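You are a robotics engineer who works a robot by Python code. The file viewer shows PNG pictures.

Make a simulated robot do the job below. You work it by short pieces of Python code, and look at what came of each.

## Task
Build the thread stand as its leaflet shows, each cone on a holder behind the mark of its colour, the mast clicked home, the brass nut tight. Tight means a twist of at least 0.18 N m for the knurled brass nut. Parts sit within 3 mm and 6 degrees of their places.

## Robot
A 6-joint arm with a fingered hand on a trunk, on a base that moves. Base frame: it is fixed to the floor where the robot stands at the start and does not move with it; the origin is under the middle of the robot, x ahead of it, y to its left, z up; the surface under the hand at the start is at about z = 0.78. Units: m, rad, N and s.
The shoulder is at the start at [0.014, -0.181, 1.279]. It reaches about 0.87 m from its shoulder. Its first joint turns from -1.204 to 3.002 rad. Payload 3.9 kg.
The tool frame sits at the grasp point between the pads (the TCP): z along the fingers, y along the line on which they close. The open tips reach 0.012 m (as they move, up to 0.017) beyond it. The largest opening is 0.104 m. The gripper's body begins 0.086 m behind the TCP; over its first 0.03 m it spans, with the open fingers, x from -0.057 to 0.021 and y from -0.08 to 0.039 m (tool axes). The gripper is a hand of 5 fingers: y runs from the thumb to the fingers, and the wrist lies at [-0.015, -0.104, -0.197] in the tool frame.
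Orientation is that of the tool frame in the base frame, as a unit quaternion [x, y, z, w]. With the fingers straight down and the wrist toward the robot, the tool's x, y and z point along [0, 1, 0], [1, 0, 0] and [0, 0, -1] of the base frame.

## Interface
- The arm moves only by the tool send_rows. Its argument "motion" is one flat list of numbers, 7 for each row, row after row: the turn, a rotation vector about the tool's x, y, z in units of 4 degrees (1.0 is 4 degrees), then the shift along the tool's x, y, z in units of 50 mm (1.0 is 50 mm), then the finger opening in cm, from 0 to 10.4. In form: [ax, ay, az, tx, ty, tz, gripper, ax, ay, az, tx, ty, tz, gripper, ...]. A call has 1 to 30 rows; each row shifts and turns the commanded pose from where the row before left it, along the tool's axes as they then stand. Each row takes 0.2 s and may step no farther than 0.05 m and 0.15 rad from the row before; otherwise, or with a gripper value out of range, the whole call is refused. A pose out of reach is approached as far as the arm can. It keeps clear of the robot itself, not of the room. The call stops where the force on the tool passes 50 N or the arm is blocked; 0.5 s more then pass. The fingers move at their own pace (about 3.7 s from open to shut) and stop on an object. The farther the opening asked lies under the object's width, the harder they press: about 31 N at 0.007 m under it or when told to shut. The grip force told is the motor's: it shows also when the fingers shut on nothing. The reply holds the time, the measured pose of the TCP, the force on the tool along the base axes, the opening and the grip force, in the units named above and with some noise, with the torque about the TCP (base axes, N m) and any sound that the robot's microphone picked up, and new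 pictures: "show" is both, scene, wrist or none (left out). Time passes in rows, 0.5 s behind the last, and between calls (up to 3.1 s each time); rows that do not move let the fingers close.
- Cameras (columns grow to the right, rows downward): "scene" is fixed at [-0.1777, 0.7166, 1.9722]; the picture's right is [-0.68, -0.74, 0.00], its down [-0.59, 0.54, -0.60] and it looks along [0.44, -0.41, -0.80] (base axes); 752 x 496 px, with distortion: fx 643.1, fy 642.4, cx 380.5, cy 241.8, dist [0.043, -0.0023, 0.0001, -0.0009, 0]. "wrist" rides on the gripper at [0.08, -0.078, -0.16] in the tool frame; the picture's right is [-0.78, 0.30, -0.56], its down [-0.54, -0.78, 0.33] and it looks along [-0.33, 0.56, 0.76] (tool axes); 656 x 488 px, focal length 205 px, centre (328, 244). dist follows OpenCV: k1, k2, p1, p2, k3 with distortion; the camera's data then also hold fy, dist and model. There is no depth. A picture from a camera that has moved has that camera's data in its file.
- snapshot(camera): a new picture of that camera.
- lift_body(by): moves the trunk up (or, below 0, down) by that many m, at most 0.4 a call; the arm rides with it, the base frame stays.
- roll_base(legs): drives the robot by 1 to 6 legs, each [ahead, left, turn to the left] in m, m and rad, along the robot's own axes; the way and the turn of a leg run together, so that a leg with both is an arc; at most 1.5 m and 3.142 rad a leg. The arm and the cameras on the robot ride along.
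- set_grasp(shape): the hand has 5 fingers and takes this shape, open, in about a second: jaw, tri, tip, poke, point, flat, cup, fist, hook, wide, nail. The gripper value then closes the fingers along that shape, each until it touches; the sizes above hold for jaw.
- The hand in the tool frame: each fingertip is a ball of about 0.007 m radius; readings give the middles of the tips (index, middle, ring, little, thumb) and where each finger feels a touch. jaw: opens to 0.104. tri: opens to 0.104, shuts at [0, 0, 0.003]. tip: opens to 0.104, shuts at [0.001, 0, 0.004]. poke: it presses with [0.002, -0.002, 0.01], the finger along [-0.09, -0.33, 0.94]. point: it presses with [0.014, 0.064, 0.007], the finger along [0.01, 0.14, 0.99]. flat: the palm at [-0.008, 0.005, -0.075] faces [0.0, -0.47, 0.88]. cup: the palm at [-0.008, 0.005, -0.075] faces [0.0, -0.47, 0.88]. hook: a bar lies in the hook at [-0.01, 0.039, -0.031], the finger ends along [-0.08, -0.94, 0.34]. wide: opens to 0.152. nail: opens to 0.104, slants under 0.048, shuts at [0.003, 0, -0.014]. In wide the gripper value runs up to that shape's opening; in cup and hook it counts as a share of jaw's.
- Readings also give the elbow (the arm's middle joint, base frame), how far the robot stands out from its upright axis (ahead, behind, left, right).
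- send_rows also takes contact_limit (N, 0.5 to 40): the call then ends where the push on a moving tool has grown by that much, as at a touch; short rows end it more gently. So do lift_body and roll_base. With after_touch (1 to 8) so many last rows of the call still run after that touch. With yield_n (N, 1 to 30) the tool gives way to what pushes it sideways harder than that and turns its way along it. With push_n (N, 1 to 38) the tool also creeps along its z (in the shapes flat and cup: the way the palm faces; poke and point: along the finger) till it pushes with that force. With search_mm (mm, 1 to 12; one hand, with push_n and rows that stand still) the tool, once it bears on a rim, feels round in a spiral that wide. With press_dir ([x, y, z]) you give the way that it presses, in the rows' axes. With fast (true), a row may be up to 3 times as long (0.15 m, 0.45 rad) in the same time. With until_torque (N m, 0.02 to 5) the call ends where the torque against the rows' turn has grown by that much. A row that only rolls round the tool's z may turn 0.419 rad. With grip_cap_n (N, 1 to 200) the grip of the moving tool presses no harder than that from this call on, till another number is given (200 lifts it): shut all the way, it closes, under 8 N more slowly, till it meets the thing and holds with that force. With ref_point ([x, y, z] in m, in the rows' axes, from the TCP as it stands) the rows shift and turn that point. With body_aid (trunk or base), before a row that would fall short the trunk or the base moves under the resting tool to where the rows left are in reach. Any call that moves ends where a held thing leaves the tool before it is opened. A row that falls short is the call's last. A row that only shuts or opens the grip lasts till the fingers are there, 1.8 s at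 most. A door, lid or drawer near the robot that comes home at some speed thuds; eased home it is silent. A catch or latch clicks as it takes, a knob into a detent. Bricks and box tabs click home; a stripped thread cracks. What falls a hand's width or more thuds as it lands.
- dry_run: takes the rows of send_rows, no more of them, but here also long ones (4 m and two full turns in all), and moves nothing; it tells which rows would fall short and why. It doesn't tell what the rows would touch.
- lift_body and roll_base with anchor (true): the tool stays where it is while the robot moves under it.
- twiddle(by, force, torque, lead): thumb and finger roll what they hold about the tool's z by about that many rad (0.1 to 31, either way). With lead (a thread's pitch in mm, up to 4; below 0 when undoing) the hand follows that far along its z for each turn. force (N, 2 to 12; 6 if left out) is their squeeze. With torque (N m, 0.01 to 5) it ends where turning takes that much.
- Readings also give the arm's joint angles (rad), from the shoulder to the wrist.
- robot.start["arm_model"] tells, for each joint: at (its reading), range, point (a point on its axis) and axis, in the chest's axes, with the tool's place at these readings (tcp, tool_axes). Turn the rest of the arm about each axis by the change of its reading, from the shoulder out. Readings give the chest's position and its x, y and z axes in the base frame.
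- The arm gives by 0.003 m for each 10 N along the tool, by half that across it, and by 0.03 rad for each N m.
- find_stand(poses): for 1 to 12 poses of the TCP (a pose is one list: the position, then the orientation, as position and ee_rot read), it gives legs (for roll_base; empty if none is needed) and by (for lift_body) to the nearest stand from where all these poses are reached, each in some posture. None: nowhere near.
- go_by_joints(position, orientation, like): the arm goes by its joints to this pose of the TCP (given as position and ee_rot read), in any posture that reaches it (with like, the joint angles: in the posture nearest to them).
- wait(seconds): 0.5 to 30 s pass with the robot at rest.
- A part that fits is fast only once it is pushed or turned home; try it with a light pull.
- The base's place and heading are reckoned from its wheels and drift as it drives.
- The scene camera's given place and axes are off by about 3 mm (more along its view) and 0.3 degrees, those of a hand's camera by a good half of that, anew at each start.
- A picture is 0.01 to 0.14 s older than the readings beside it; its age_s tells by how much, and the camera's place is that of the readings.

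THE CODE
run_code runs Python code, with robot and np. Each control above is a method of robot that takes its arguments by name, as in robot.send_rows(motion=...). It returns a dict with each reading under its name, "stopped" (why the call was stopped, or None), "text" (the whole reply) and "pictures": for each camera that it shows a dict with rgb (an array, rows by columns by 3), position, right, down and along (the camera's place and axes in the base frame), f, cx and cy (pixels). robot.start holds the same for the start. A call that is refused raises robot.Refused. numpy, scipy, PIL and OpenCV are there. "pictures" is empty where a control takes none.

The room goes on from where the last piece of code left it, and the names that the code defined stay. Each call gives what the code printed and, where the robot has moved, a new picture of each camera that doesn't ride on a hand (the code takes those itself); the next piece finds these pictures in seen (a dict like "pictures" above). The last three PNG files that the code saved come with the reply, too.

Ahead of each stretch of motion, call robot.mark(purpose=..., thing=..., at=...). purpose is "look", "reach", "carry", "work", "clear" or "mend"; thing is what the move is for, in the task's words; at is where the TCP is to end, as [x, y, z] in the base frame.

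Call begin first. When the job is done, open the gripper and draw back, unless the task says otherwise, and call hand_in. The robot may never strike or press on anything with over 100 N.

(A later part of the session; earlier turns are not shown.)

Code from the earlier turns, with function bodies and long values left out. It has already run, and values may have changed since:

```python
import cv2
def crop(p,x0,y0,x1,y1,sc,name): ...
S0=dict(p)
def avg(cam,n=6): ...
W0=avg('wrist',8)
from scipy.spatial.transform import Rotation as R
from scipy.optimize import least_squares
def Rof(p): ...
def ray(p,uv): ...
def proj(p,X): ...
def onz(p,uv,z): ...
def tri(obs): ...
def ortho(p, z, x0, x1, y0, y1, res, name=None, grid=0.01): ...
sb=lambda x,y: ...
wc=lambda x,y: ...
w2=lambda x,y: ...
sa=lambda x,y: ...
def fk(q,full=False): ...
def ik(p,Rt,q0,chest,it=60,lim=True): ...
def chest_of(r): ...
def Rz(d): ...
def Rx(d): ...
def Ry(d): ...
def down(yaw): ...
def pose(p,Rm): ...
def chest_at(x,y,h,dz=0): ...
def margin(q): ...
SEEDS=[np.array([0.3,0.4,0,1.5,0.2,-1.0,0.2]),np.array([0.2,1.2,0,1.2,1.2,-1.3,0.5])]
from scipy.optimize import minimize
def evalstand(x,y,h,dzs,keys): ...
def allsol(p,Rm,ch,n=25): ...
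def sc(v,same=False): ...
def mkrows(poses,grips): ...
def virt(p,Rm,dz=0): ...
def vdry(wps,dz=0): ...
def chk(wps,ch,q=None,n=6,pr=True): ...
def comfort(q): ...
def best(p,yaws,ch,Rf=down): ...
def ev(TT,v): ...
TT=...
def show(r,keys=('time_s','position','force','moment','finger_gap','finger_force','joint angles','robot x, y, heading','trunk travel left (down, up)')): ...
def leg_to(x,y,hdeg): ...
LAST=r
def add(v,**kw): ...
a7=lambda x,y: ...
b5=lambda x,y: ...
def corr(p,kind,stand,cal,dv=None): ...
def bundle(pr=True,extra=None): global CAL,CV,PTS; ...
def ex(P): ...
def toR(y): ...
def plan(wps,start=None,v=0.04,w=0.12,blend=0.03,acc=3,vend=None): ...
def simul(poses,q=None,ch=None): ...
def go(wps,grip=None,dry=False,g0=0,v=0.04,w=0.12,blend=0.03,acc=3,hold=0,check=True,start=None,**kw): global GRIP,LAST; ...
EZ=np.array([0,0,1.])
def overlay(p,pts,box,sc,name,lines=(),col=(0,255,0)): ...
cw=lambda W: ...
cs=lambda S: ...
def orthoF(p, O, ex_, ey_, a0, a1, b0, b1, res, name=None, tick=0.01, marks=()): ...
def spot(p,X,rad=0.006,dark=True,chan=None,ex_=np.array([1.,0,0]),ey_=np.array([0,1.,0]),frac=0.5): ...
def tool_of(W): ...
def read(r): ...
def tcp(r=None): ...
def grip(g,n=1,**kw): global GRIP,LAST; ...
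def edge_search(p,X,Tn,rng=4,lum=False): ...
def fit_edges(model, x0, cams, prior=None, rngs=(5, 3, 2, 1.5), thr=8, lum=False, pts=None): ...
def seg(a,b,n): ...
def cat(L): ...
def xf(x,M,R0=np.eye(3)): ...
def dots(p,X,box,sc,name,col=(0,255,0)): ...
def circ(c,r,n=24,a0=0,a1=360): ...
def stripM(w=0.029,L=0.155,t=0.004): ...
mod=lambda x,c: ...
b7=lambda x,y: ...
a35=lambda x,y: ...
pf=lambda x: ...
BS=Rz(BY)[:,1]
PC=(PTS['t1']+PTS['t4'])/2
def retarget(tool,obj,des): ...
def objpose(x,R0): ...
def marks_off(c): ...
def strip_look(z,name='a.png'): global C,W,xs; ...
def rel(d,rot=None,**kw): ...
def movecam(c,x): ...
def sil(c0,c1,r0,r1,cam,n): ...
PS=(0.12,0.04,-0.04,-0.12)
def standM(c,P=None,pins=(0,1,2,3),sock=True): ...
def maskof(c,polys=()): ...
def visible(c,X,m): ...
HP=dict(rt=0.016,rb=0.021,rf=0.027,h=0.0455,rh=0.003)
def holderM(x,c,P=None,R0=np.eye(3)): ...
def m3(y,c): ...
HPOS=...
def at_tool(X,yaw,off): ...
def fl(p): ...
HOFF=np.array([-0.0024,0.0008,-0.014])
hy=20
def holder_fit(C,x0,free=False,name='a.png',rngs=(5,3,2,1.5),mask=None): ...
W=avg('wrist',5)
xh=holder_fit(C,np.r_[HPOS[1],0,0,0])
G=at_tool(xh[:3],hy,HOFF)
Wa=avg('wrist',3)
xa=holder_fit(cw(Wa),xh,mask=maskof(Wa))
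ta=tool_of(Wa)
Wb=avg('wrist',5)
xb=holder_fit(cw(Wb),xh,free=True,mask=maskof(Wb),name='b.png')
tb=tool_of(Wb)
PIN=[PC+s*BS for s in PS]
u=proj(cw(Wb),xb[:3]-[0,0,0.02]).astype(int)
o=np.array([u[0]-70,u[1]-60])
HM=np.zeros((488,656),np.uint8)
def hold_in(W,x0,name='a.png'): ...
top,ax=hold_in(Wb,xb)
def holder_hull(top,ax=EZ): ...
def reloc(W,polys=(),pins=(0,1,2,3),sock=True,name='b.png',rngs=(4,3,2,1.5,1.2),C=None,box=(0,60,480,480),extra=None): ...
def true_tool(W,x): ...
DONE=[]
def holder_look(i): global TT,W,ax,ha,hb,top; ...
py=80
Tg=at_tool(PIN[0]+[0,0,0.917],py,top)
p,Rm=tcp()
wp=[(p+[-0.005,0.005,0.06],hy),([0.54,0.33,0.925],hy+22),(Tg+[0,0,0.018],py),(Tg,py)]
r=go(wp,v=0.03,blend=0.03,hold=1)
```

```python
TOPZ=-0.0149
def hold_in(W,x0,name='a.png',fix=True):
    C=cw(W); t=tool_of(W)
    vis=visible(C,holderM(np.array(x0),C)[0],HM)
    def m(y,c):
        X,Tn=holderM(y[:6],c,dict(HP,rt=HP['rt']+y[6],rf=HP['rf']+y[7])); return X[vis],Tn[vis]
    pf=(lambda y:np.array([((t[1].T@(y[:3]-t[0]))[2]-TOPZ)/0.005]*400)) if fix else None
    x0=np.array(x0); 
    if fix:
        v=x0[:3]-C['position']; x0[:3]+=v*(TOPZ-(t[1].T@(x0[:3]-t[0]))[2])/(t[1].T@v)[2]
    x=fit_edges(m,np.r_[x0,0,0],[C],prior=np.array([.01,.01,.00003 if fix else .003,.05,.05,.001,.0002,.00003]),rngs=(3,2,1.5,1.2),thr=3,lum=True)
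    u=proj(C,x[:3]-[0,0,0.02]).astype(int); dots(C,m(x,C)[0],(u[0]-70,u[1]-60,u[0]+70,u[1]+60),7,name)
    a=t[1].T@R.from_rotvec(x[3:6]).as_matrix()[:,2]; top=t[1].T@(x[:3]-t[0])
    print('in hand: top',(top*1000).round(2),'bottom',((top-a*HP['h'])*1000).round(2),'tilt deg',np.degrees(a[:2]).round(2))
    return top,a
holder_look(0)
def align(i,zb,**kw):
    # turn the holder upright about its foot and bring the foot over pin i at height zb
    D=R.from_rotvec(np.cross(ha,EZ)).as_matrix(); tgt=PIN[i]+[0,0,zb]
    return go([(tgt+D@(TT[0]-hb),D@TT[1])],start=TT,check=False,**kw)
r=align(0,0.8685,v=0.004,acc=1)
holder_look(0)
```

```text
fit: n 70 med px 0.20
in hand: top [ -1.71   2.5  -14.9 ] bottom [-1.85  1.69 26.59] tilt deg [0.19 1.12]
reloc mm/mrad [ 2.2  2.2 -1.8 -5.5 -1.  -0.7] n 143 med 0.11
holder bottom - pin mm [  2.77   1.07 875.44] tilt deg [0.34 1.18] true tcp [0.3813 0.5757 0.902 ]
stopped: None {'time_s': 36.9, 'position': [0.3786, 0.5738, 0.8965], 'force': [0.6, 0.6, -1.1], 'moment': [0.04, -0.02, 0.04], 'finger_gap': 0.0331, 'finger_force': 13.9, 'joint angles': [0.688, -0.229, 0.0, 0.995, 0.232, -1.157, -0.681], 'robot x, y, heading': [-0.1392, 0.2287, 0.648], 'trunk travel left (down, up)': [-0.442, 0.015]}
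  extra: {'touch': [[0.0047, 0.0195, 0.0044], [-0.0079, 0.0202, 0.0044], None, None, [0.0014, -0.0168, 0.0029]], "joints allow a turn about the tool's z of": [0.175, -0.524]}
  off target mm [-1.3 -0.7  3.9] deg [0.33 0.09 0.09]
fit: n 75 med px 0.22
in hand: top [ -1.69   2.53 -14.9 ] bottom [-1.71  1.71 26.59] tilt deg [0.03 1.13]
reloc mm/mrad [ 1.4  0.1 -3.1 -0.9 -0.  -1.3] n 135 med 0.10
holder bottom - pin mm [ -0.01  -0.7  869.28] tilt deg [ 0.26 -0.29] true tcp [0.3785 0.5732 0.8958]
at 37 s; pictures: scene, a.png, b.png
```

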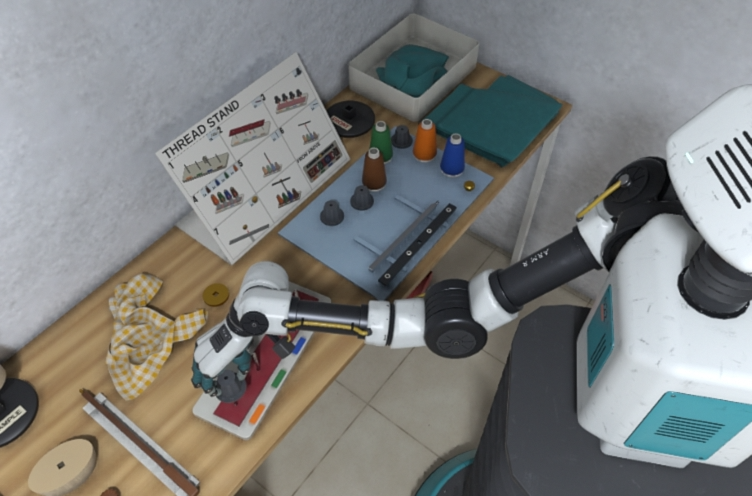

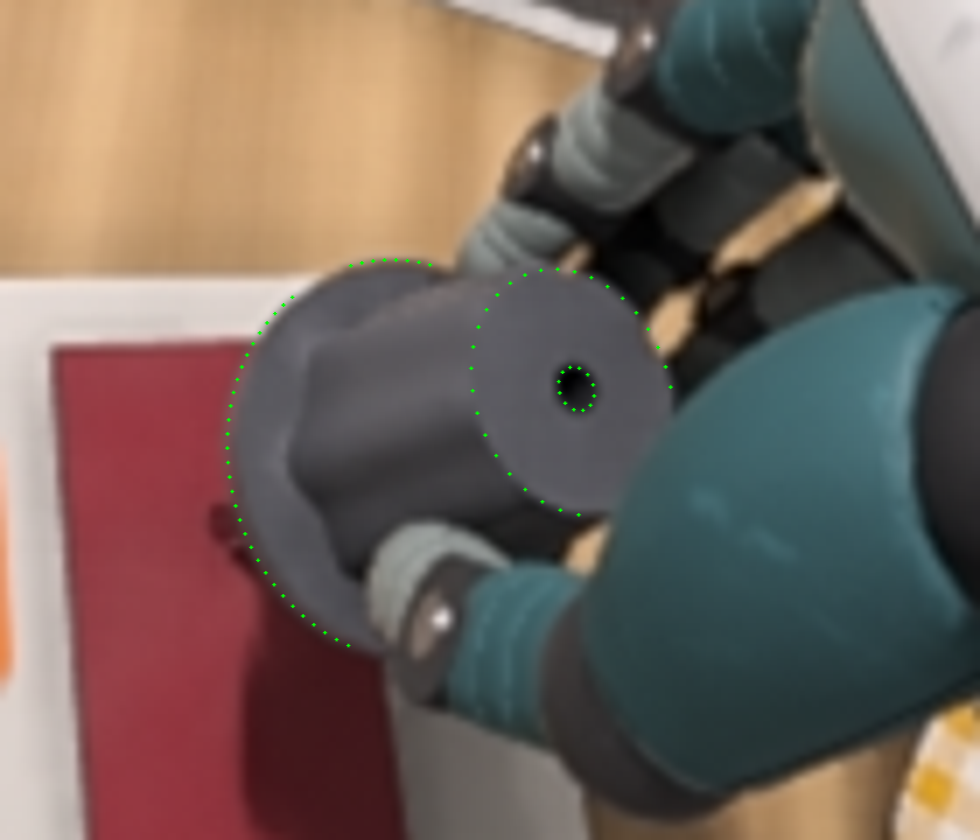

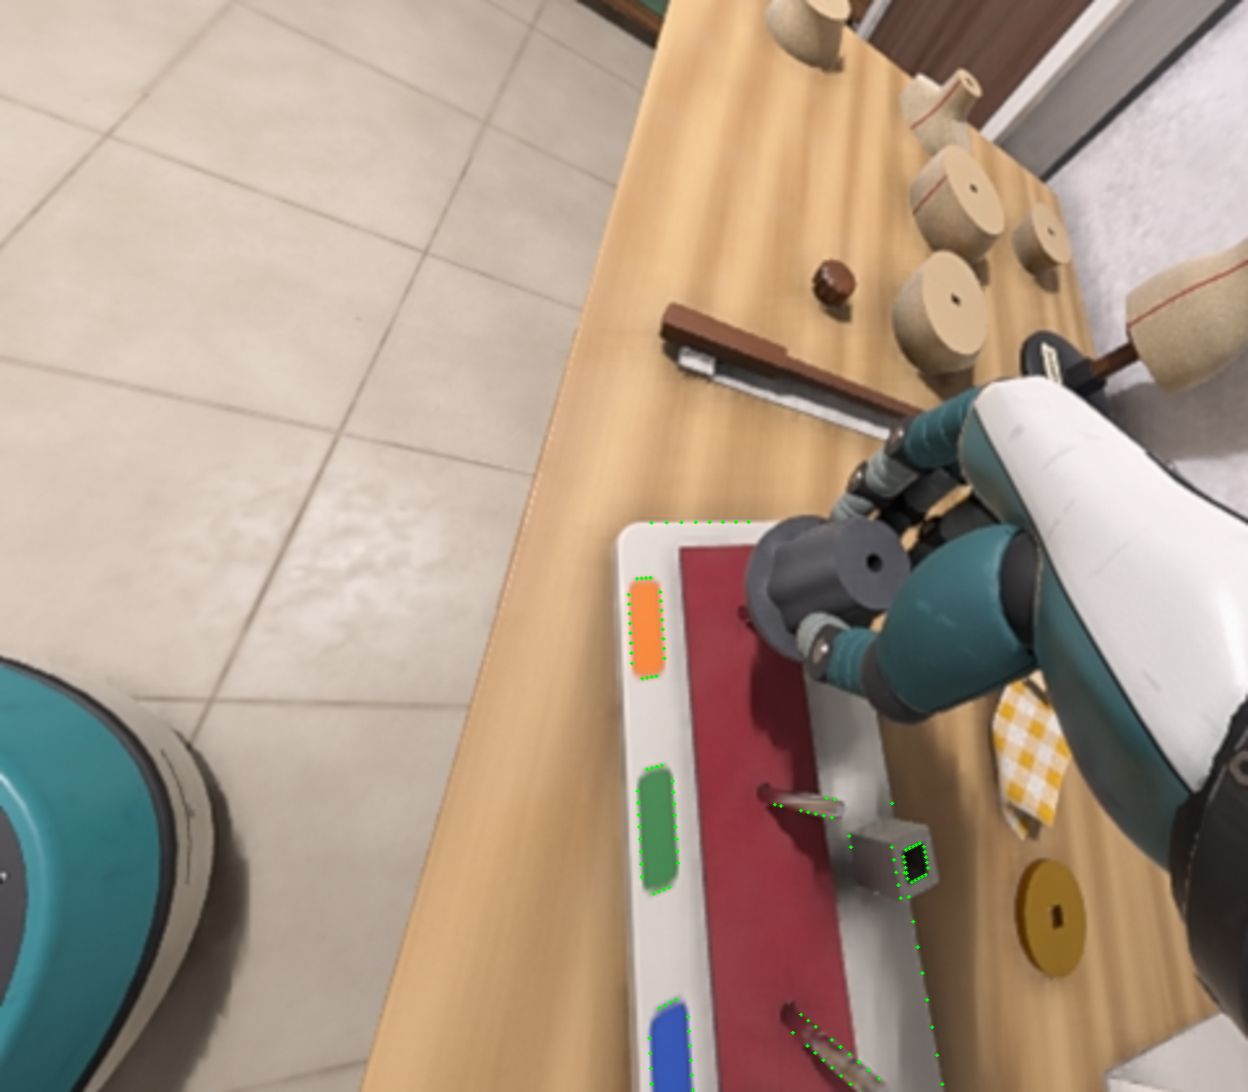

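```python
def slide(i,zb=0.7995,lim=4):
    d=PIN[i]-hb; d[2]=0
    a=TT[0]+d+[0,0,0.866-hb[2]]; b=TT[0]+d+[0,0,zb-hb[2]]
    return go([(a,TT[1]),(b,TT[1])],start=TT,v=0.0045,blend=0.001,acc=3,check=False,contact_limit=lim)
r=slide(0)
holder_look(0)
```

```text
stopped: None {'time_s': 40.9, 'position': [0.3777, 0.5727, 0.8263], 'force': [1.8, 1.5, 1.8], 'moment': [-0.06, 0.01, 0.0], 'finger_gap': 0.0317, 'finger_force': 13.6, 'joint angles': [0.749, -0.202, 0.0, 0.672, 0.307, -0.902, -0.773], 'robot x, y, heading': [-0.1391, 0.2287, 0.648], 'trunk travel left (down, up)': [-0.442, 0.015]}
  extra: {'touch': [[0.0053, 0.0198, 0.0038], [-0.0086, 0.0197, 0.004], None, None, [0.0005, -0.0165, 0.0026]], "joints allow a turn about the tool's z of": [0.175, -0.175]}
  off target mm [-1.   1.   1.6] deg [0.05 0.06 0.04]
fit: n 73 med px 0.18
in hand: top [ -1.91   2.42 -14.9 ] bottom [-2.91  3.28 26.58] tilt deg [ 1.38 -1.18]
reloc mm/mrad [ 1.1 -1.4 -1.   0.1 -0.4  1.6] n 102 med 0.11
holder bottom - pin mm [  1.45   1.12 800.17] tilt deg [-1.44 -2.39] true tcp [0.3785 0.5736 0.8267]
at 41 s; pictures: scene, a.png, b.png
```

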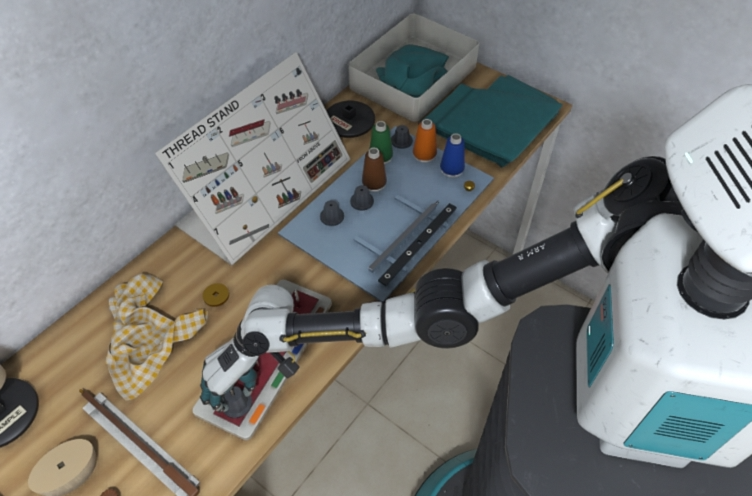

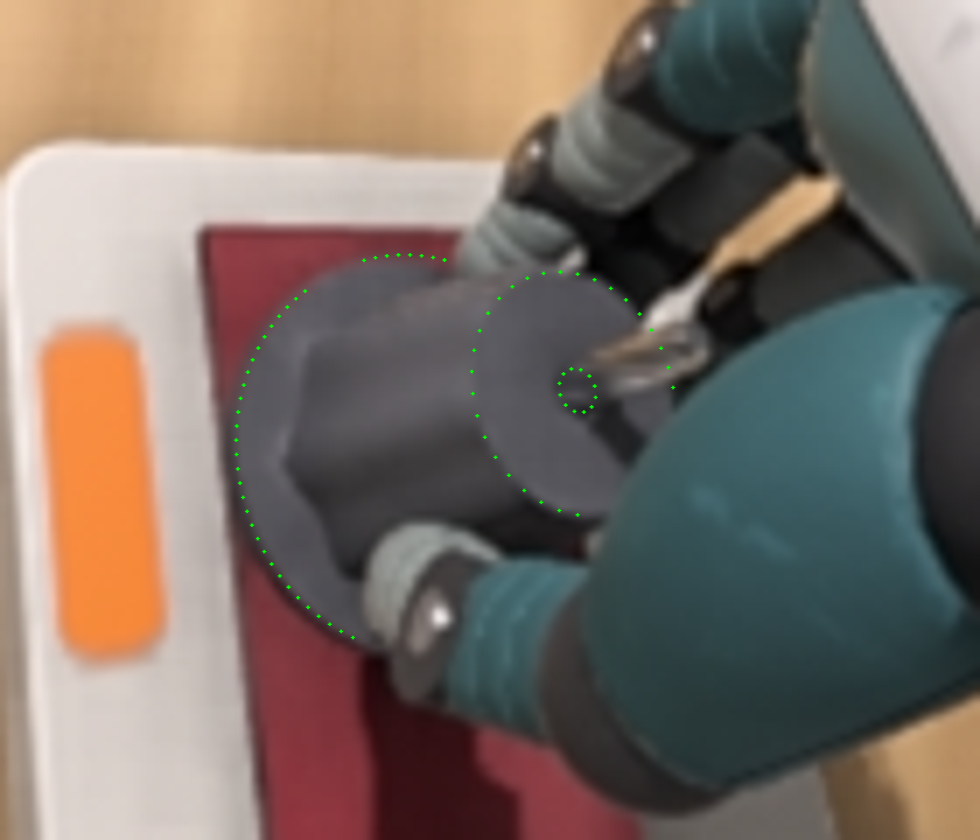

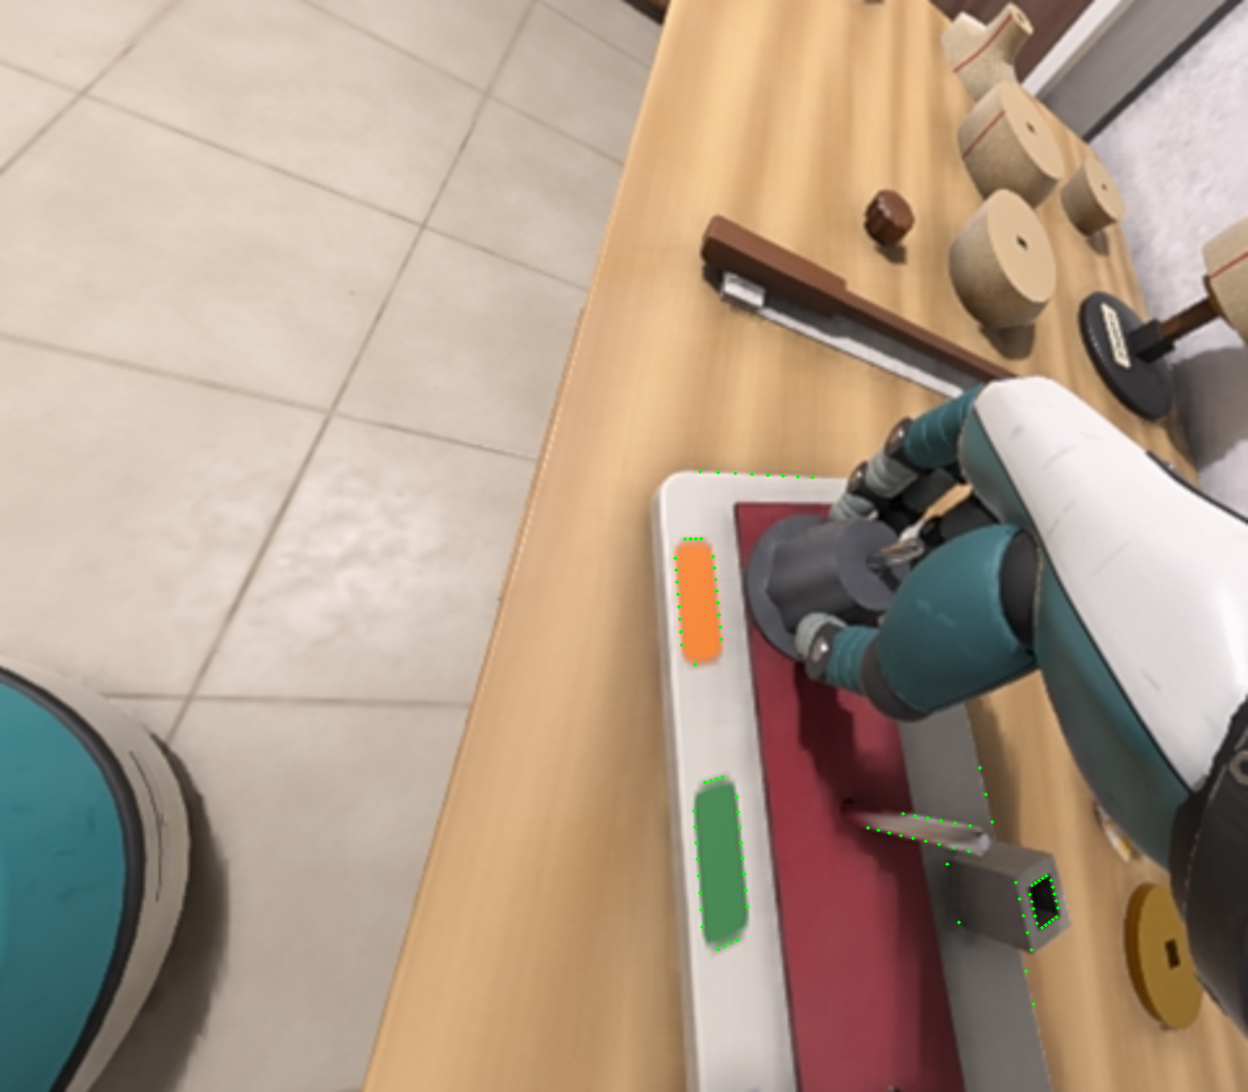

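```python
def scene_check(keys):
    S=avg('scene',3); c=cs(S)
    for k in keys:
        X,uv,d=spot(c,HPOS[k],rad=0.009); print('holder',k,'scene offset mm',((X-HPOS[k])*1000).round(1),round(d*1000,1))
    return S
def next_holder(k,hy_):
    global hy,xh,W
    hy=hy_; scene_check([k])
    p,Rm=tcp()
    robot.mark(purpose='clear',thing='holder',at=fl([p[0],p[1],0.91]))
    grip(5.0)
    G=at_tool(HPOS[k],hy,HOFF)
    robot.mark(purpose='reach',thing='next holder',at=fl(G))
    r=go([([p[0],p[1],0.915],Rm),(G+[-0.005,0.007,0.095],hy),(G+[0,0,0.038],hy)],v=0.03,blend=0.03)
    assert r and not r['stopped']
    W=avg('wrist',5); xh=holder_fit(cw(W),np.r_[HPOS[k],0,0,0]); print((xh[:3]-HPOS[k])*1000)
DONE.append(0)
HOFF=np.array([-0.002,0.0018,-0.014])
next_holder(2,10)
```

```text
holder 2 scene offset mm [ 0.  -0.1  0. ] 6.7
stopped: None {'time_s': 42.0, 'position': [0.378, 0.5728, 0.8257], 'force': [-0.9, -0.2, -0.4], 'moment': [0.02, 0.01, 0.02], 'finger_gap': 0.0499, 'finger_force': 0.1, 'joint angles': [0.747, -0.202, 0.0, 0.672, 0.307, -0.902, -0.773], 'robot x, y, heading': [-0.1392, 0.2287, 0.648], 'trunk travel left (down, up)': [-0.442, 0.015]}
  extra: {'mean force': [0.82, 0.64, 0.61], "joints allow a turn about the tool's z of": [0.175, -0.175]}
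  tips [[0.0054, 0.032, 0.0046], [-0.0111, 0.0317, 0.0033], [-0.0268, 0.0334, -0.0002], [-0.0423, 0.0341, -0.0128], [0.0004, -0.0328, 0.0033]]
rows 25 err 0.0000 min [ 0.42 -0.22  0.    0.67  0.22 -1.25 -0.77] max [ 0.75  0.52  0.    1.41  0.31 -0.84  0.28] dq 0.10 end [ 0.52  0.49  0.    0.89  0.28 -0.84  0.23]
stopped: None {'time_s': 47.5, 'position': [0.6191, 0.1391, 0.8565], 'force': [-0.5, 0.1, 0.2], 'moment': [0.01, -0.02, -0.01], 'finger_gap': 0.0502, 'finger_force': 0.0, 'joint angles': [0.513, 0.478, 0.0, 0.918, 0.258, -0.85, 0.253], 'robot x, y, heading': [-0.1392, 0.2287, 0.648], 'trunk travel left (down, up)': [-0.442, 0.015]}
  extra: {"joints allow a turn about the tool's z of": [1.047, -0.524]}
  off target mm [1.9 2.6 2. ] deg [-0.06 -0.38  0.06]
fit: n 102 med px 0.10
[-0.1243  0.6748 -0.4986]
at 47 s; pictures: scene, a.png
```

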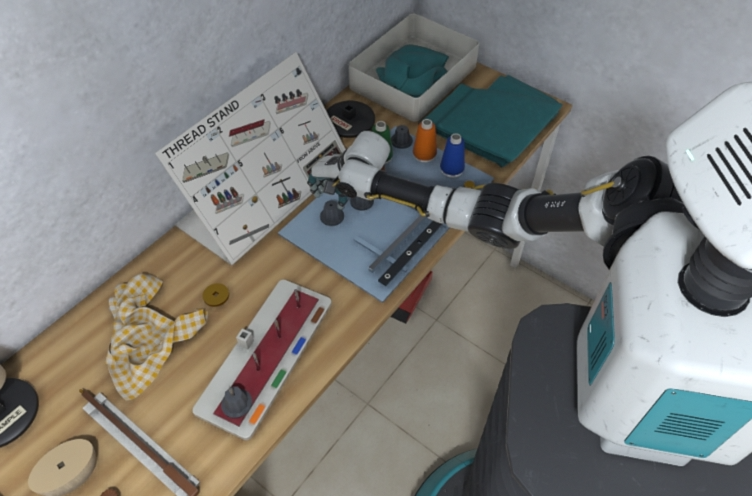

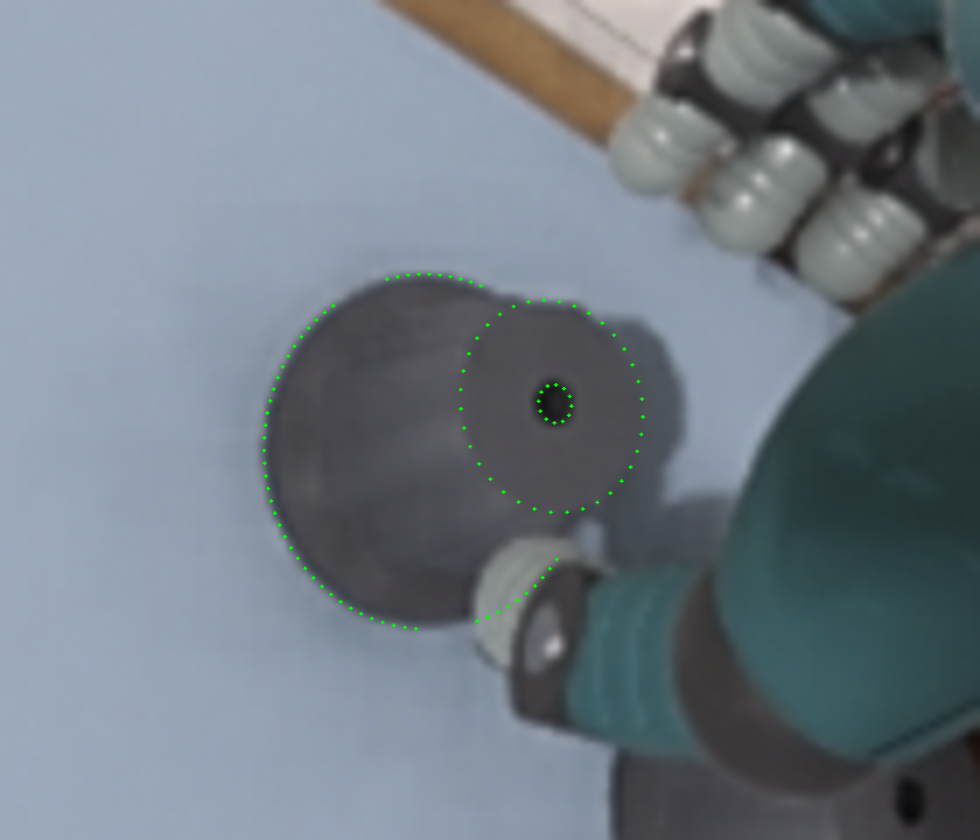

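```python
def grab_holder():
    global top,ax,TOPZ,Wb,TOP0,AX0
    G=at_tool(xh[:3],hy,HOFF)
    r=go([(G,hy)],v=0.012,acc=2,check=False); assert not r['stopped']
    Wa=avg('wrist',3); xa=holder_fit(cw(Wa),xh,mask=HM); ta=tool_of(Wa); b=ta[1].T@(xa[:3]-ta[0]); print('before',b)
    r=grip(2.6,2,grip_cap_n=14); assert 0.028<r['finger_gap']<0.038
    Wb=avg('wrist',6); top,ax=hold_in(Wb,xa,fix=False); TOPZ=(top[2]+b[2])/2
    top,ax=hold_in(Wb,xa); TOP0,AX0=top.copy(),ax.copy()
def holder_look(i):
    global W,top,ax,TT,hb,ha
    W=avg('wrist',6); t=tool_of(W); a=t[1]@AX0
    top,ax=hold_in(W,np.r_[t[0]+t[1]@TOP0,np.cross(EZ,a)])
    if np.linalg.norm(top-TOP0)<0.0005: top=(top+TOP0)/2; ax=AX0.copy()
    c,x=reloc(W,[holder_hull(t[0]+t[1]@top)]+[holder_hull(PIN[j]+[0,0,0.841]) for j in DONE])
    TT=true_tool(W,x); ha=TT[1]@ax; hb=TT[0]+TT[1]@(top-ax*HP['h'])
    print('holder bottom - pin mm',((hb-PIN[i])*1000).round(2),'tilt deg',np.degrees(ha[:2]).round(2),'true tcp',TT[0])
def over_pin(i,py,zb):
    R0=down(py); R1=R.from_rotvec(np.cross(R0@ax,EZ)).as_matrix()@R0
    return at_tool(PIN[i]+[0,0,zb+HP['h']],R1,top),R1
grab_holder()
Tg,R1=over_pin(1,72,0.874)
p,Rm=tcp()
robot.mark(purpose='carry',thing='second holder',at=fl(Tg-[0,0,0.074]))
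r=go([(p+[-0.005,0.005,0.06],hy),([0.555,0.27,0.925],hy+22),(Tg+[0,0,0.02],R1),(Tg,R1)],v=0.03,blend=0.03,hold=1)
assert r
holder_look(1)
```

```text
stopped: None {'time_s': 49.0, 'position': [0.6159, 0.1382, 0.815], 'force': [-1.0, -0.4, 0.7], 'moment': [0.02, 0.03, -0.01], 'finger_gap': 0.0502, 'finger_force': 0.0, 'joint angles': [0.572, 0.443, 0.0, 0.703, 0.257, -0.698, 0.197], 'robot x, y, heading': [-0.1392, 0.2287, 0.648], 'trunk travel left (down, up)': [-0.442, 0.015]}
  extra: {"joints allow a turn about the tool's z of": [0.698, -0.349]}
  off target mm [-1.6 -0.6 -0.4] deg [ 0.07 -0.11  0.  ]
fit: n 77 med px 0.10
before [-0.0015  0.0024 -0.0152]
stopped: None {'time_s': 50.3, 'position': [0.6175, 0.1352, 0.8157], 'force': [0.6, -0.2, 0.5], 'moment': [0.0, 0.01, 0.03], 'finger_gap': 0.0322, 'finger_force': 9.8, 'joint angles': [0.571, 0.443, 0.0, 0.705, 0.255, -0.698, 0.199], 'robot x, y, heading': [-0.1392, 0.2287, 0.648], 'trunk travel left (down, up)': [-0.442, 0.015]}
  extra: {'mean force': [0.18, -0.15, 0.38], 'touch': [[0.004, 0.0194, 0.0044], [-0.0102, 0.0199, 0.0048], None, None, [-0.0018, -0.0168, 0.0034]], "joints allow a turn about the tool's z of": [0.698, -0.349]}
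  tips [[0.0056, 0.0234, 0.0038], [-0.0111, 0.0251, 0.0041], [-0.0272, 0.0193, 0.0011], [-0.042, 0.0223, -0.0124], [-0.0001, -0.022, 0.0025]]
fit: n 84 med px 0.10
in hand: top [ -3.96   2.11 -13.67] bottom [-3.78  2.09 27.83] tilt deg [-0.25  0.02]
fit: n 84 med px 0.10
in hand: top [ -3.52   1.72 -14.41] bottom [-3.64  1.82 27.09] tilt deg [ 0.16 -0.14]
rows 20 err 0.0001 min [ 0.45 -0.13  0.    0.7   0.23 -1.31 -0.58] max [ 0.58  0.48  0.    1.4   0.31 -0.7   0.25] dq 0.12 end [ 0.57 -0.13  0.    1.22  0.24 -1.25 -0.58]
stopped: None {'time_s': 54.7, 'position': [0.4073, 0.5022, 0.9012], 'force': [-0.1, 0.2, -0.7], 'moment': [-0.01, -0.03, -0.02], 'finger_gap': 0.0324, 'finger_force': 10.0, 'joint angles': [0.578, -0.134, 0.0, 1.223, 0.225, -1.257, -0.572], 'robot x, y, heading': [-0.1392, 0.2287, 0.648], 'trunk travel left (down, up)': [-0.442, 0.015]}
  extra: {'touch': [[0.0053, 0.019, 0.004], [-0.0094, 0.0191, 0.0047], None, None, [-0.0014, -0.0178, 0.0029]], "joints allow a turn about the tool's z of": [0.349, -0.873]}
  off target mm [-1.6  1.2  0.9] deg [-0.06  0.15 -0.24]
fit: n 65 med px 0.23
in hand: top [ -3.26   1.26 -14.41] bottom [-2.14  1.09 27.07] tilt deg [-1.54  0.23]
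reloc mm/mrad [ 1.9  1.3 -0.9 -3.4 -1.1  0. ] n 143 med 0.10
holder bottom - pin mm [ -1.23   1.57 873.91] tilt deg [1.81 0.07] true tcp [0.4071 0.5032 0.901 ]
at 55 s; pictures: scene, a.png, b.png
```

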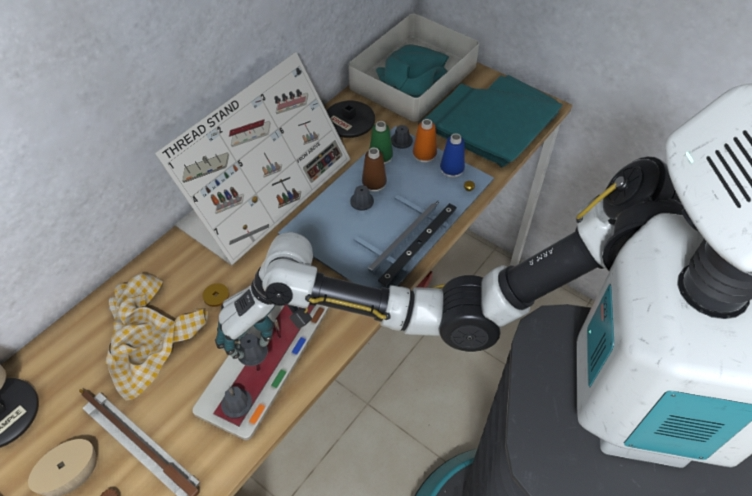

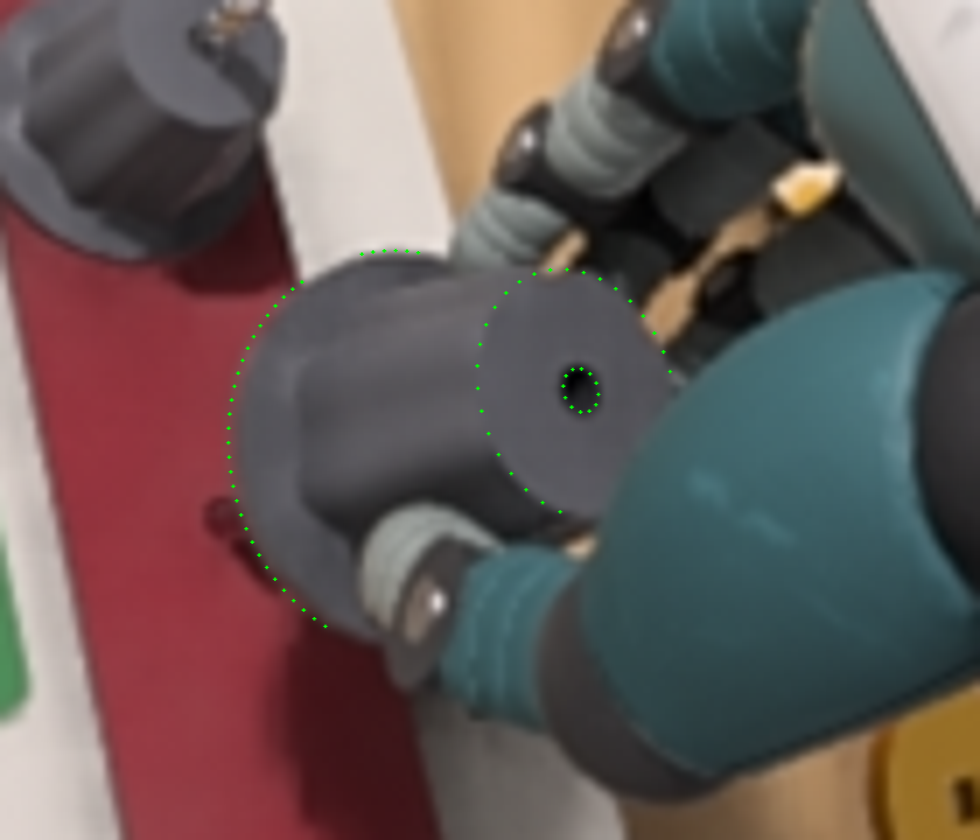

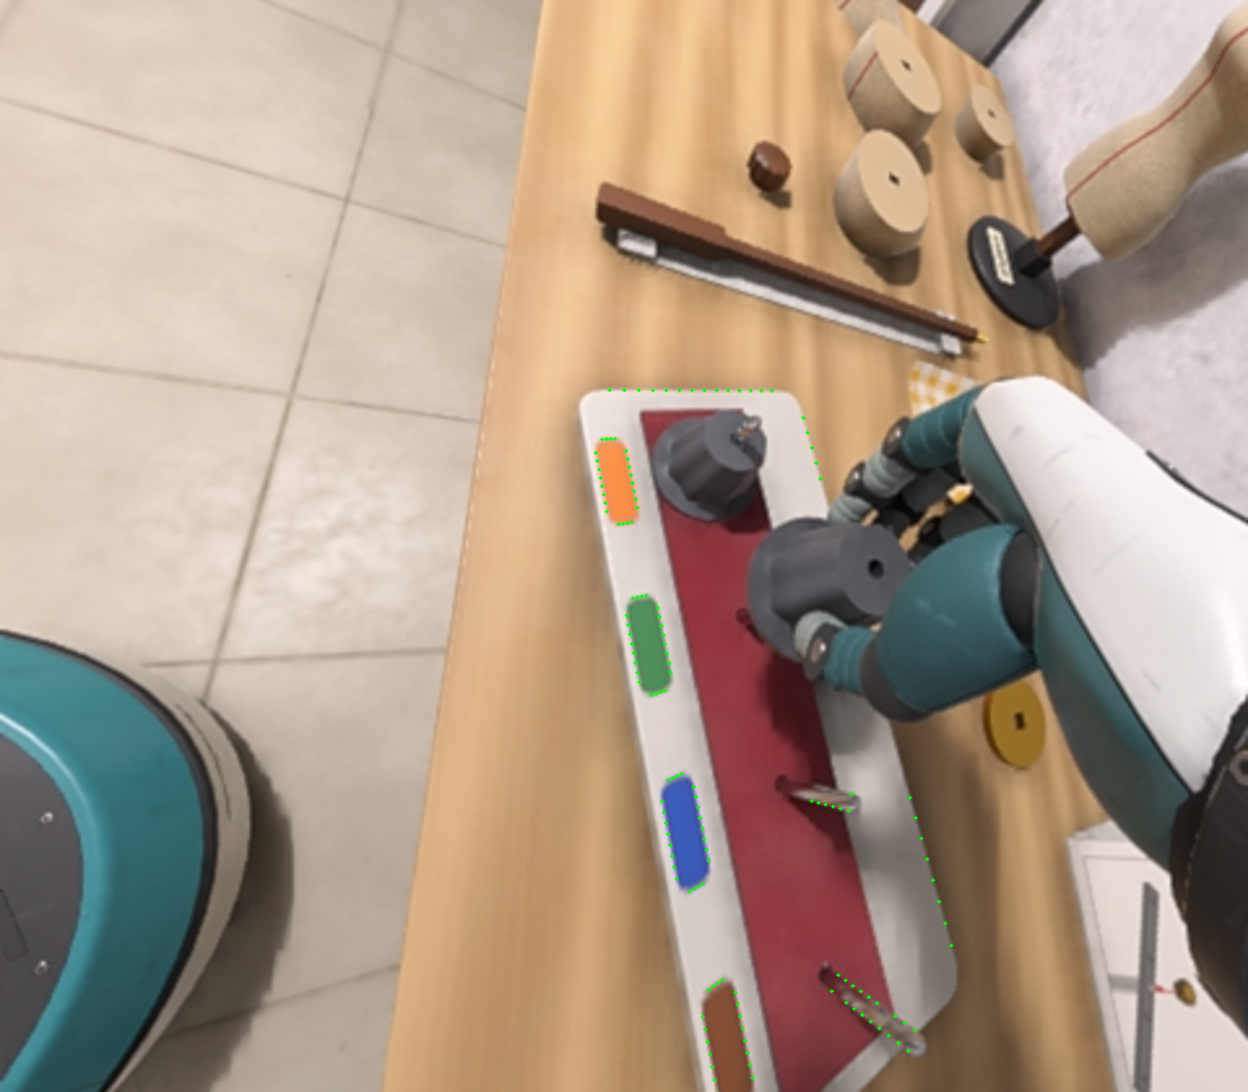

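```python
def holder_look(i):
    global W,top,ax,TT,hb,ha
    W=avg('wrist',6); t=tool_of(W); a=t[1]@AX0
    Wr=dict(W); Wr['rgb']=np.repeat(W['rgb'][...,:1],3,2)
    top,ax=hold_in(Wr,np.r_[t[0]+t[1]@TOP0,np.cross(EZ,a)])
    if np.linalg.norm(top-TOP0)<0.0009: top=(top+TOP0)/2; ax=(ax+2*AX0)/3
    c,x=reloc(W,[holder_hull(t[0]+t[1]@top)]+[holder_hull(PIN[j]+[0,0,0.841]) for j in DONE])
    TT=true_tool(W,x); ha=TT[1]@ax; hb=TT[0]+TT[1]@(top-ax*HP['h'])
    print('holder bottom - pin mm',((hb-PIN[i])*1000).round(2),'tilt deg',np.degrees(ha[:2]).round(2),'true tcp',TT[0])
holder_look(1)
def seat(i):
    if np.linalg.norm((hb-PIN[i])[:2])>0.001 or np.linalg.norm(ha[:2])>0.015:
        align(i,0.868,v=0.004,acc=1); holder_look(i)
    if np.linalg.norm((hb-PIN[i])[:2])<0.0015:
        r=slide(i); holder_look(i); return r
r=seat(1)
```

```text
fit: n 73 med px 0.18
in hand: top [ -3.31   1.12 -14.41] bottom [-3.15  1.37 27.08] tilt deg [-0.22 -0.34]
reloc mm/mrad [ 1.9  1.4 -0.9 -3.7 -1.  -0.1] n 143 med 0.10
holder bottom - pin mm [  0.16   1.63 873.91] tilt deg [0.2  0.16] true tcp [0.4071 0.5032 0.901 ]
stopped: None {'time_s': 55.6, 'position': [0.4077, 0.5009, 0.8956], 'force': [-0.4, 0.0, -0.1], 'moment': [-0.04, 0.0, -0.01], 'finger_gap': 0.0324, 'finger_force': 9.7, 'joint angles': [0.571, -0.127, 0.0, 1.215, 0.234, -1.241, -0.578], 'robot x, y, heading': [-0.1392, 0.2287, 0.648], 'trunk travel left (down, up)': [-0.442, 0.015]}
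  extra: {'touch': [[0.0056, 0.0192, 0.0042], [-0.0088, 0.0192, 0.0047], None, None, [-0.0011, -0.0173, 0.0029]], "joints allow a turn about the tool's z of": [0.349, -0.873]}
  off target mm [-0.1 -1.4  0.6] deg [ 0.09  0.13 -0.09]
fit: n 70 med px 0.18
in hand: top [ -3.31   1.13 -14.42] bottom [-3.14  1.38 27.08] tilt deg [-0.24 -0.34]
reloc mm/mrad [ 1.3  1.4 -0.2 -4.4  0.6  0.3] n 142 med 0.10
holder bottom - pin mm [  0.95  -0.71 868.14] tilt deg [0.17 0.16] true tcp [0.4079 0.5008 0.8952]
stopped: None {'time_s': 59.9, 'position': [0.406, 0.5024, 0.8275], 'force': [-0.5, 0.3, 3.7], 'moment': [-0.02, -0.01, 0.05], 'finger_gap': 0.0307, 'finger_force': 13.6, 'joint angles': [0.583, -0.115, 0.0, 0.977, 0.274, -1.023, -0.646], 'robot x, y, heading': [-0.1392, 0.2287, 0.648], 'trunk travel left (down, up)': [-0.442, 0.015]}
  extra: {'touch': [[0.0035, 0.019, 0.0047], [-0.0085, 0.0197, 0.0052], None, None, [-0.0001, -0.0168, 0.003]], "joints allow a turn about the tool's z of": [0.524, -0.524]}
  off target mm [-0.9  0.2  1.5] deg [ 0.29 -0.06 -0.02]
fit: n 60 med px 0.13
in hand: top [ -3.35   1.53 -14.42] bottom [-3.29  0.92 27.08] tilt deg [-0.08  0.84]
reloc mm/mrad [-0.4  0.7 -0.6 -1.6 -5.1  0.2] n 119 med 0.10
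holder bottom - pin mm [ -0.36   0.64 800.86] tilt deg [-0.11  0.34] true tcp [0.4064 0.5022 0.8279]
at 60 s; pictures: scene, a.png, b.png
```

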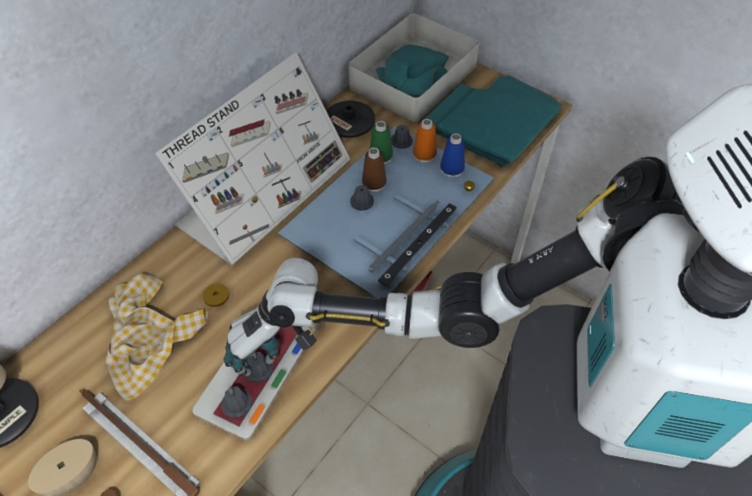

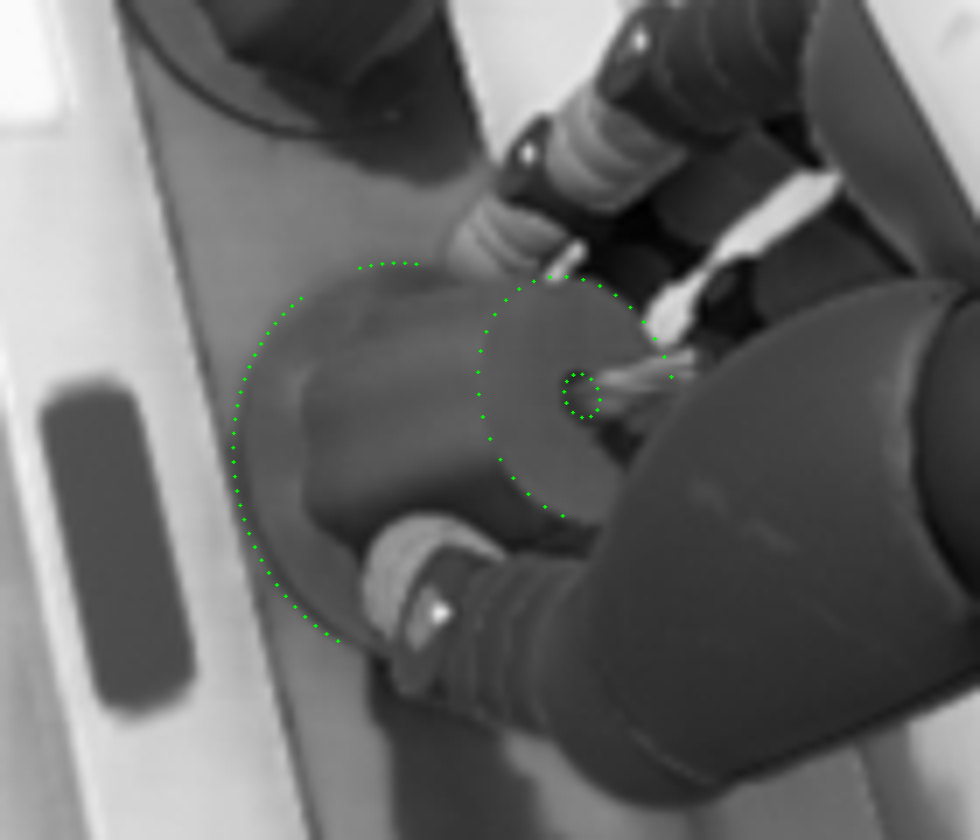

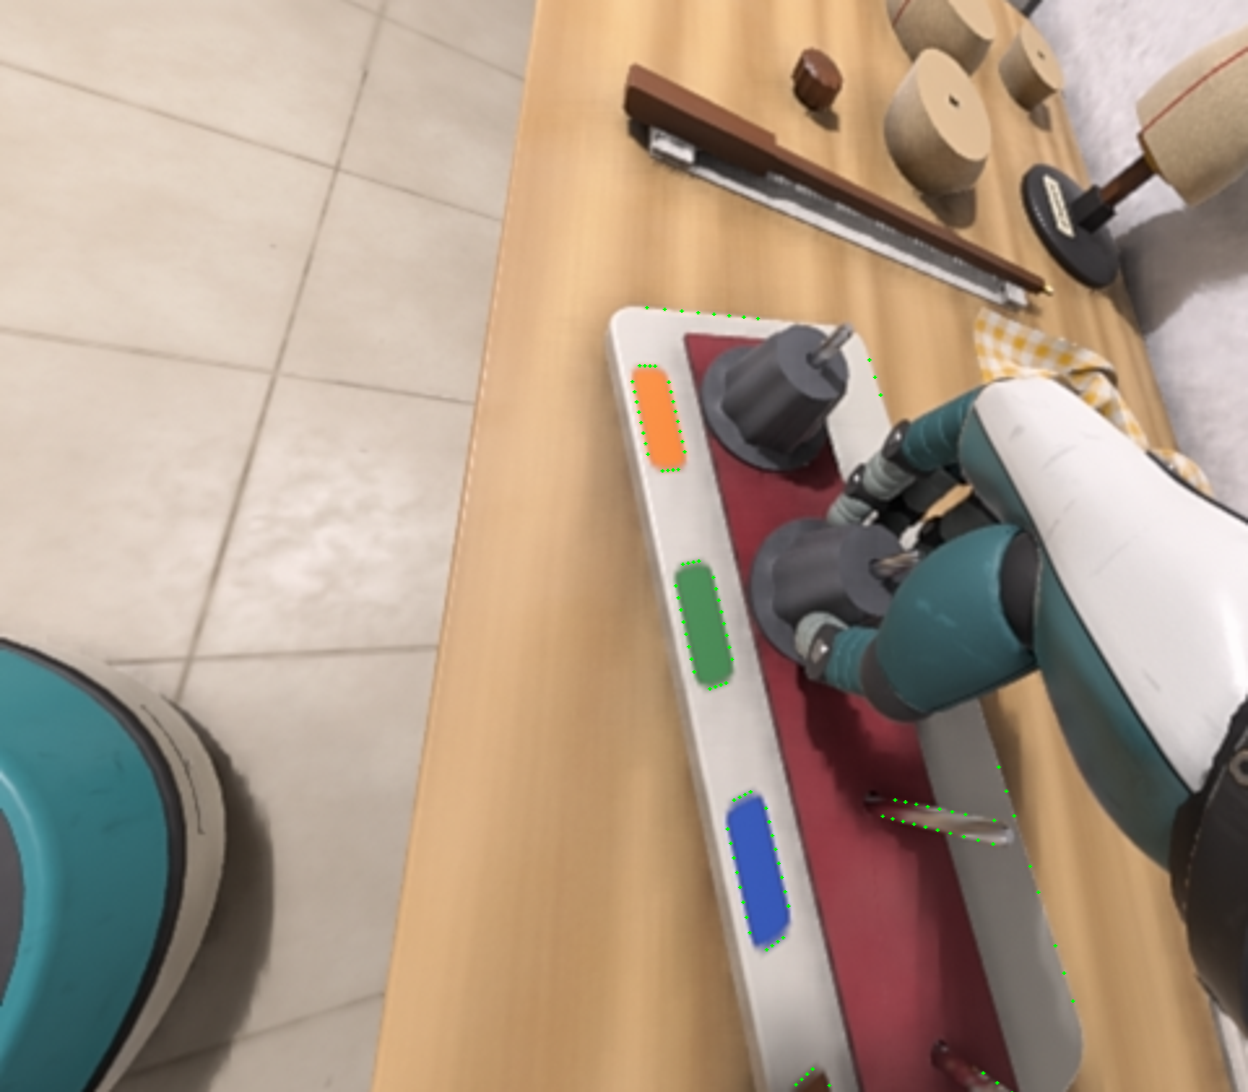

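```python
DONE.append(1)
CHA=chest_of(LAST); xa_,ya_,ha_=LAST['robot x, y, heading']
def comfort(q): return min(margin(q)+0.05,(q[1]+0.27)*2,(q[3]-0.25)*0.7,abs(q[5]),(1.3-q[1])*0.7)
TB_={'h3':([0.606,0.052,0.818],[50]),'p3':([0.44,0.428,0.826],[60,75]),'p3m':([0.44,0.428,0.92],[60,75]),'h4':([0.692,-0.164,0.818],[-35]),'h4h':([0.692,-0.164,0.95],[-35]),
 'blueh':([0.534,-0.188,0.93],[-40,-70]),'orangeh':([0.616,-0.173,0.93],[-30,-60]),'p3h':([0.44,0.428,0.99],[60,80,100])}
TC_=dict(TB_); TC_['p2h']=([0.41,0.502,0.99],[80,100,120])
for TT in (TB_,TC_):
  for x0 in ([-0.08,0.12,0.36,0.02],[-0.03,0.0,0.48,0.06]):
    x0=np.array(x0)
    f=lambda v:-min(m[0] for m in ev(TT,v).values())+10*max(0,v[0]*0.986+v[1]*0.165+0.01)
    r=minimize(f,x0,method='Nelder-Mead',options=dict(maxfev=200,initial_simplex=np.vstack([x0,x0+0.03*np.eye(4)])))
    print(r.fun,r.x)
    for k,m in ev(TT,r.x).items(): print('  ',k,round(m[0],2),round(m[1]),m[2].round(2))
print('bin',tri([(CV['S'],(417.5,103)),(CV['W0'],w2(553,368))]),onz(CV['S'],(416,121),0.784),onz(CV['S'],(352,88),0.784),onz(CV['S'],(476,68),0.784))
crop(W0,170,110,400,300,6,'a.png'); crop(S0,340,10,500,200,6,'b.png')
```

```text
-0.2024713118722087 [-0.0887  0.0312  0.4438  0.0422]
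   h3 0.51 50 [ 0.33  0.57  0.    1.17  0.77 -0.93 -0.39]
   p3 0.22 75 [ 0.85 -0.14  0.    0.56  0.24 -0.82 -0.57]
   p3m 0.2 75 [ 0.78 -0.17  0.    0.99  0.16 -1.18 -0.47]
   h4 0.2 -35 [ 0.55  0.63  0.    0.54 -0.06 -0.86  1.15]
   h4h 0.34 -35 [ 0.38  0.82  0.    1.13  0.18 -1.32  1.13]
   blueh 0.2 -70 [-0.18  1.01  0.    1.75  0.44 -1.82  2.11]
   orangeh 0.34 -60 [ 0.18  0.81  0.    1.37  0.15 -1.66  1.64]
   p3h 0.34 100 [ 0.96 -0.1   0.    0.93  0.44 -1.46 -0.86]
-0.20448587953183994 [-0.0794  0.0318  0.4505  0.0965]
   h3 0.52 50 [ 0.29  0.56  0.    1.16  0.77 -0.89 -0.39]
   p3 0.2 75 [ 0.83 -0.14  0.    0.54  0.24 -0.78 -0.57]
   p3m 0.2 75 [ 0.74 -0.17  0.    1.    0.15 -1.15 -0.47]
   h4 0.21 -35 [ 0.51  0.62  0.    0.54 -0.05 -0.83  1.18]
   h4h 0.32 -35 [ 0.29  0.84  0.    1.17  0.2  -1.3   1.19]
   blueh 0.2 -70 [-0.25  1.01  0.    1.76  0.44 -1.78  2.16]
   orangeh 0.34 -60 [ 0.11  0.82  0.    1.4   0.18 -1.64  1.69]
   p3h 0.34 100 [ 0.91 -0.1   0.    0.98  0.43 -1.45 -0.86]
-0.12998492769714057 [-0.0984  0.1026  0.3799 -0.0046]
   h3 0.48 50 [ 0.39  0.62  0.    1.21  0.86 -1.06 -0.48]
   p3 0.19 75 [ 0.68 -0.17  0.    1.03  0.22 -1.15 -0.61]
   p3m 0.15 75 [ 0.72 -0.2   0.    1.26  0.18 -1.41 -0.54]
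   h4 0.13 -35 [ 0.73  0.64  0.    0.44 -0.04 -0.84  0.94]
   h4h 0.35 -35 [ 0.6   0.8   0.    1.    0.15 -1.3   0.9 ]
   blueh 0.13 -70 [-0.11  1.11  0.    1.72  0.51 -1.78  1.97]
   orangeh 0.33 -60 [ 0.34  0.83  0.    1.3   0.13 -1.64  1.44]
   p3h 0.29 100 [ 0.92 -0.12  0.    1.17  0.46 -1.69 -0.85]
   p2h 0.13 120 [ 1.29 -0.21  0.    0.44  0.55 -1.49 -1.22]
-0.1701680392314438 [-0.0844  0.0314  0.4601  0.1314]
   h3 0.5 50 [ 0.29  0.58  0.    1.15  0.79 -0.87 -0.39]
   p3 0.2 60 [ 0.75 -0.17  0.    0.63 -0.03 -0.73 -0.15]
   p3m 0.25 75 [ 0.74 -0.14  0.    1.    0.17 -1.15 -0.47]
   h4 0.17 -35 [ 0.53  0.64  0.    0.49 -0.05 -0.81  1.18]
   h4h 0.31 -35 [ 0.28  0.86  0.    1.15  0.22 -1.28  1.2 ]
   blueh 0.17 -70 [-0.29  1.06  0.    1.76  0.49 -1.75  2.2 ]
   orangeh 0.32 -60 [ 0.1   0.85  0.    1.39  0.2  -1.62  1.71]
   p3h 0.38 100 [ 0.91 -0.08  0.    0.97  0.45 -1.44 -0.85]
   p2h 0.17 100 [ 1.15 -0.18  0.    0.49  0.4  -1.18 -0.86]
bin (array([ 0.7081, -0.2313,  0.8717]), [array([-0.7, -1.4]), array([-1.2,  1.5])]) [ 0.7238 -0.2493  0.784 ] [ 0.9444 -0.2127  0.784 ] [ 0.7649 -0.5356  0.784 ]
at 60 s; pictures: a.png, b.png
```

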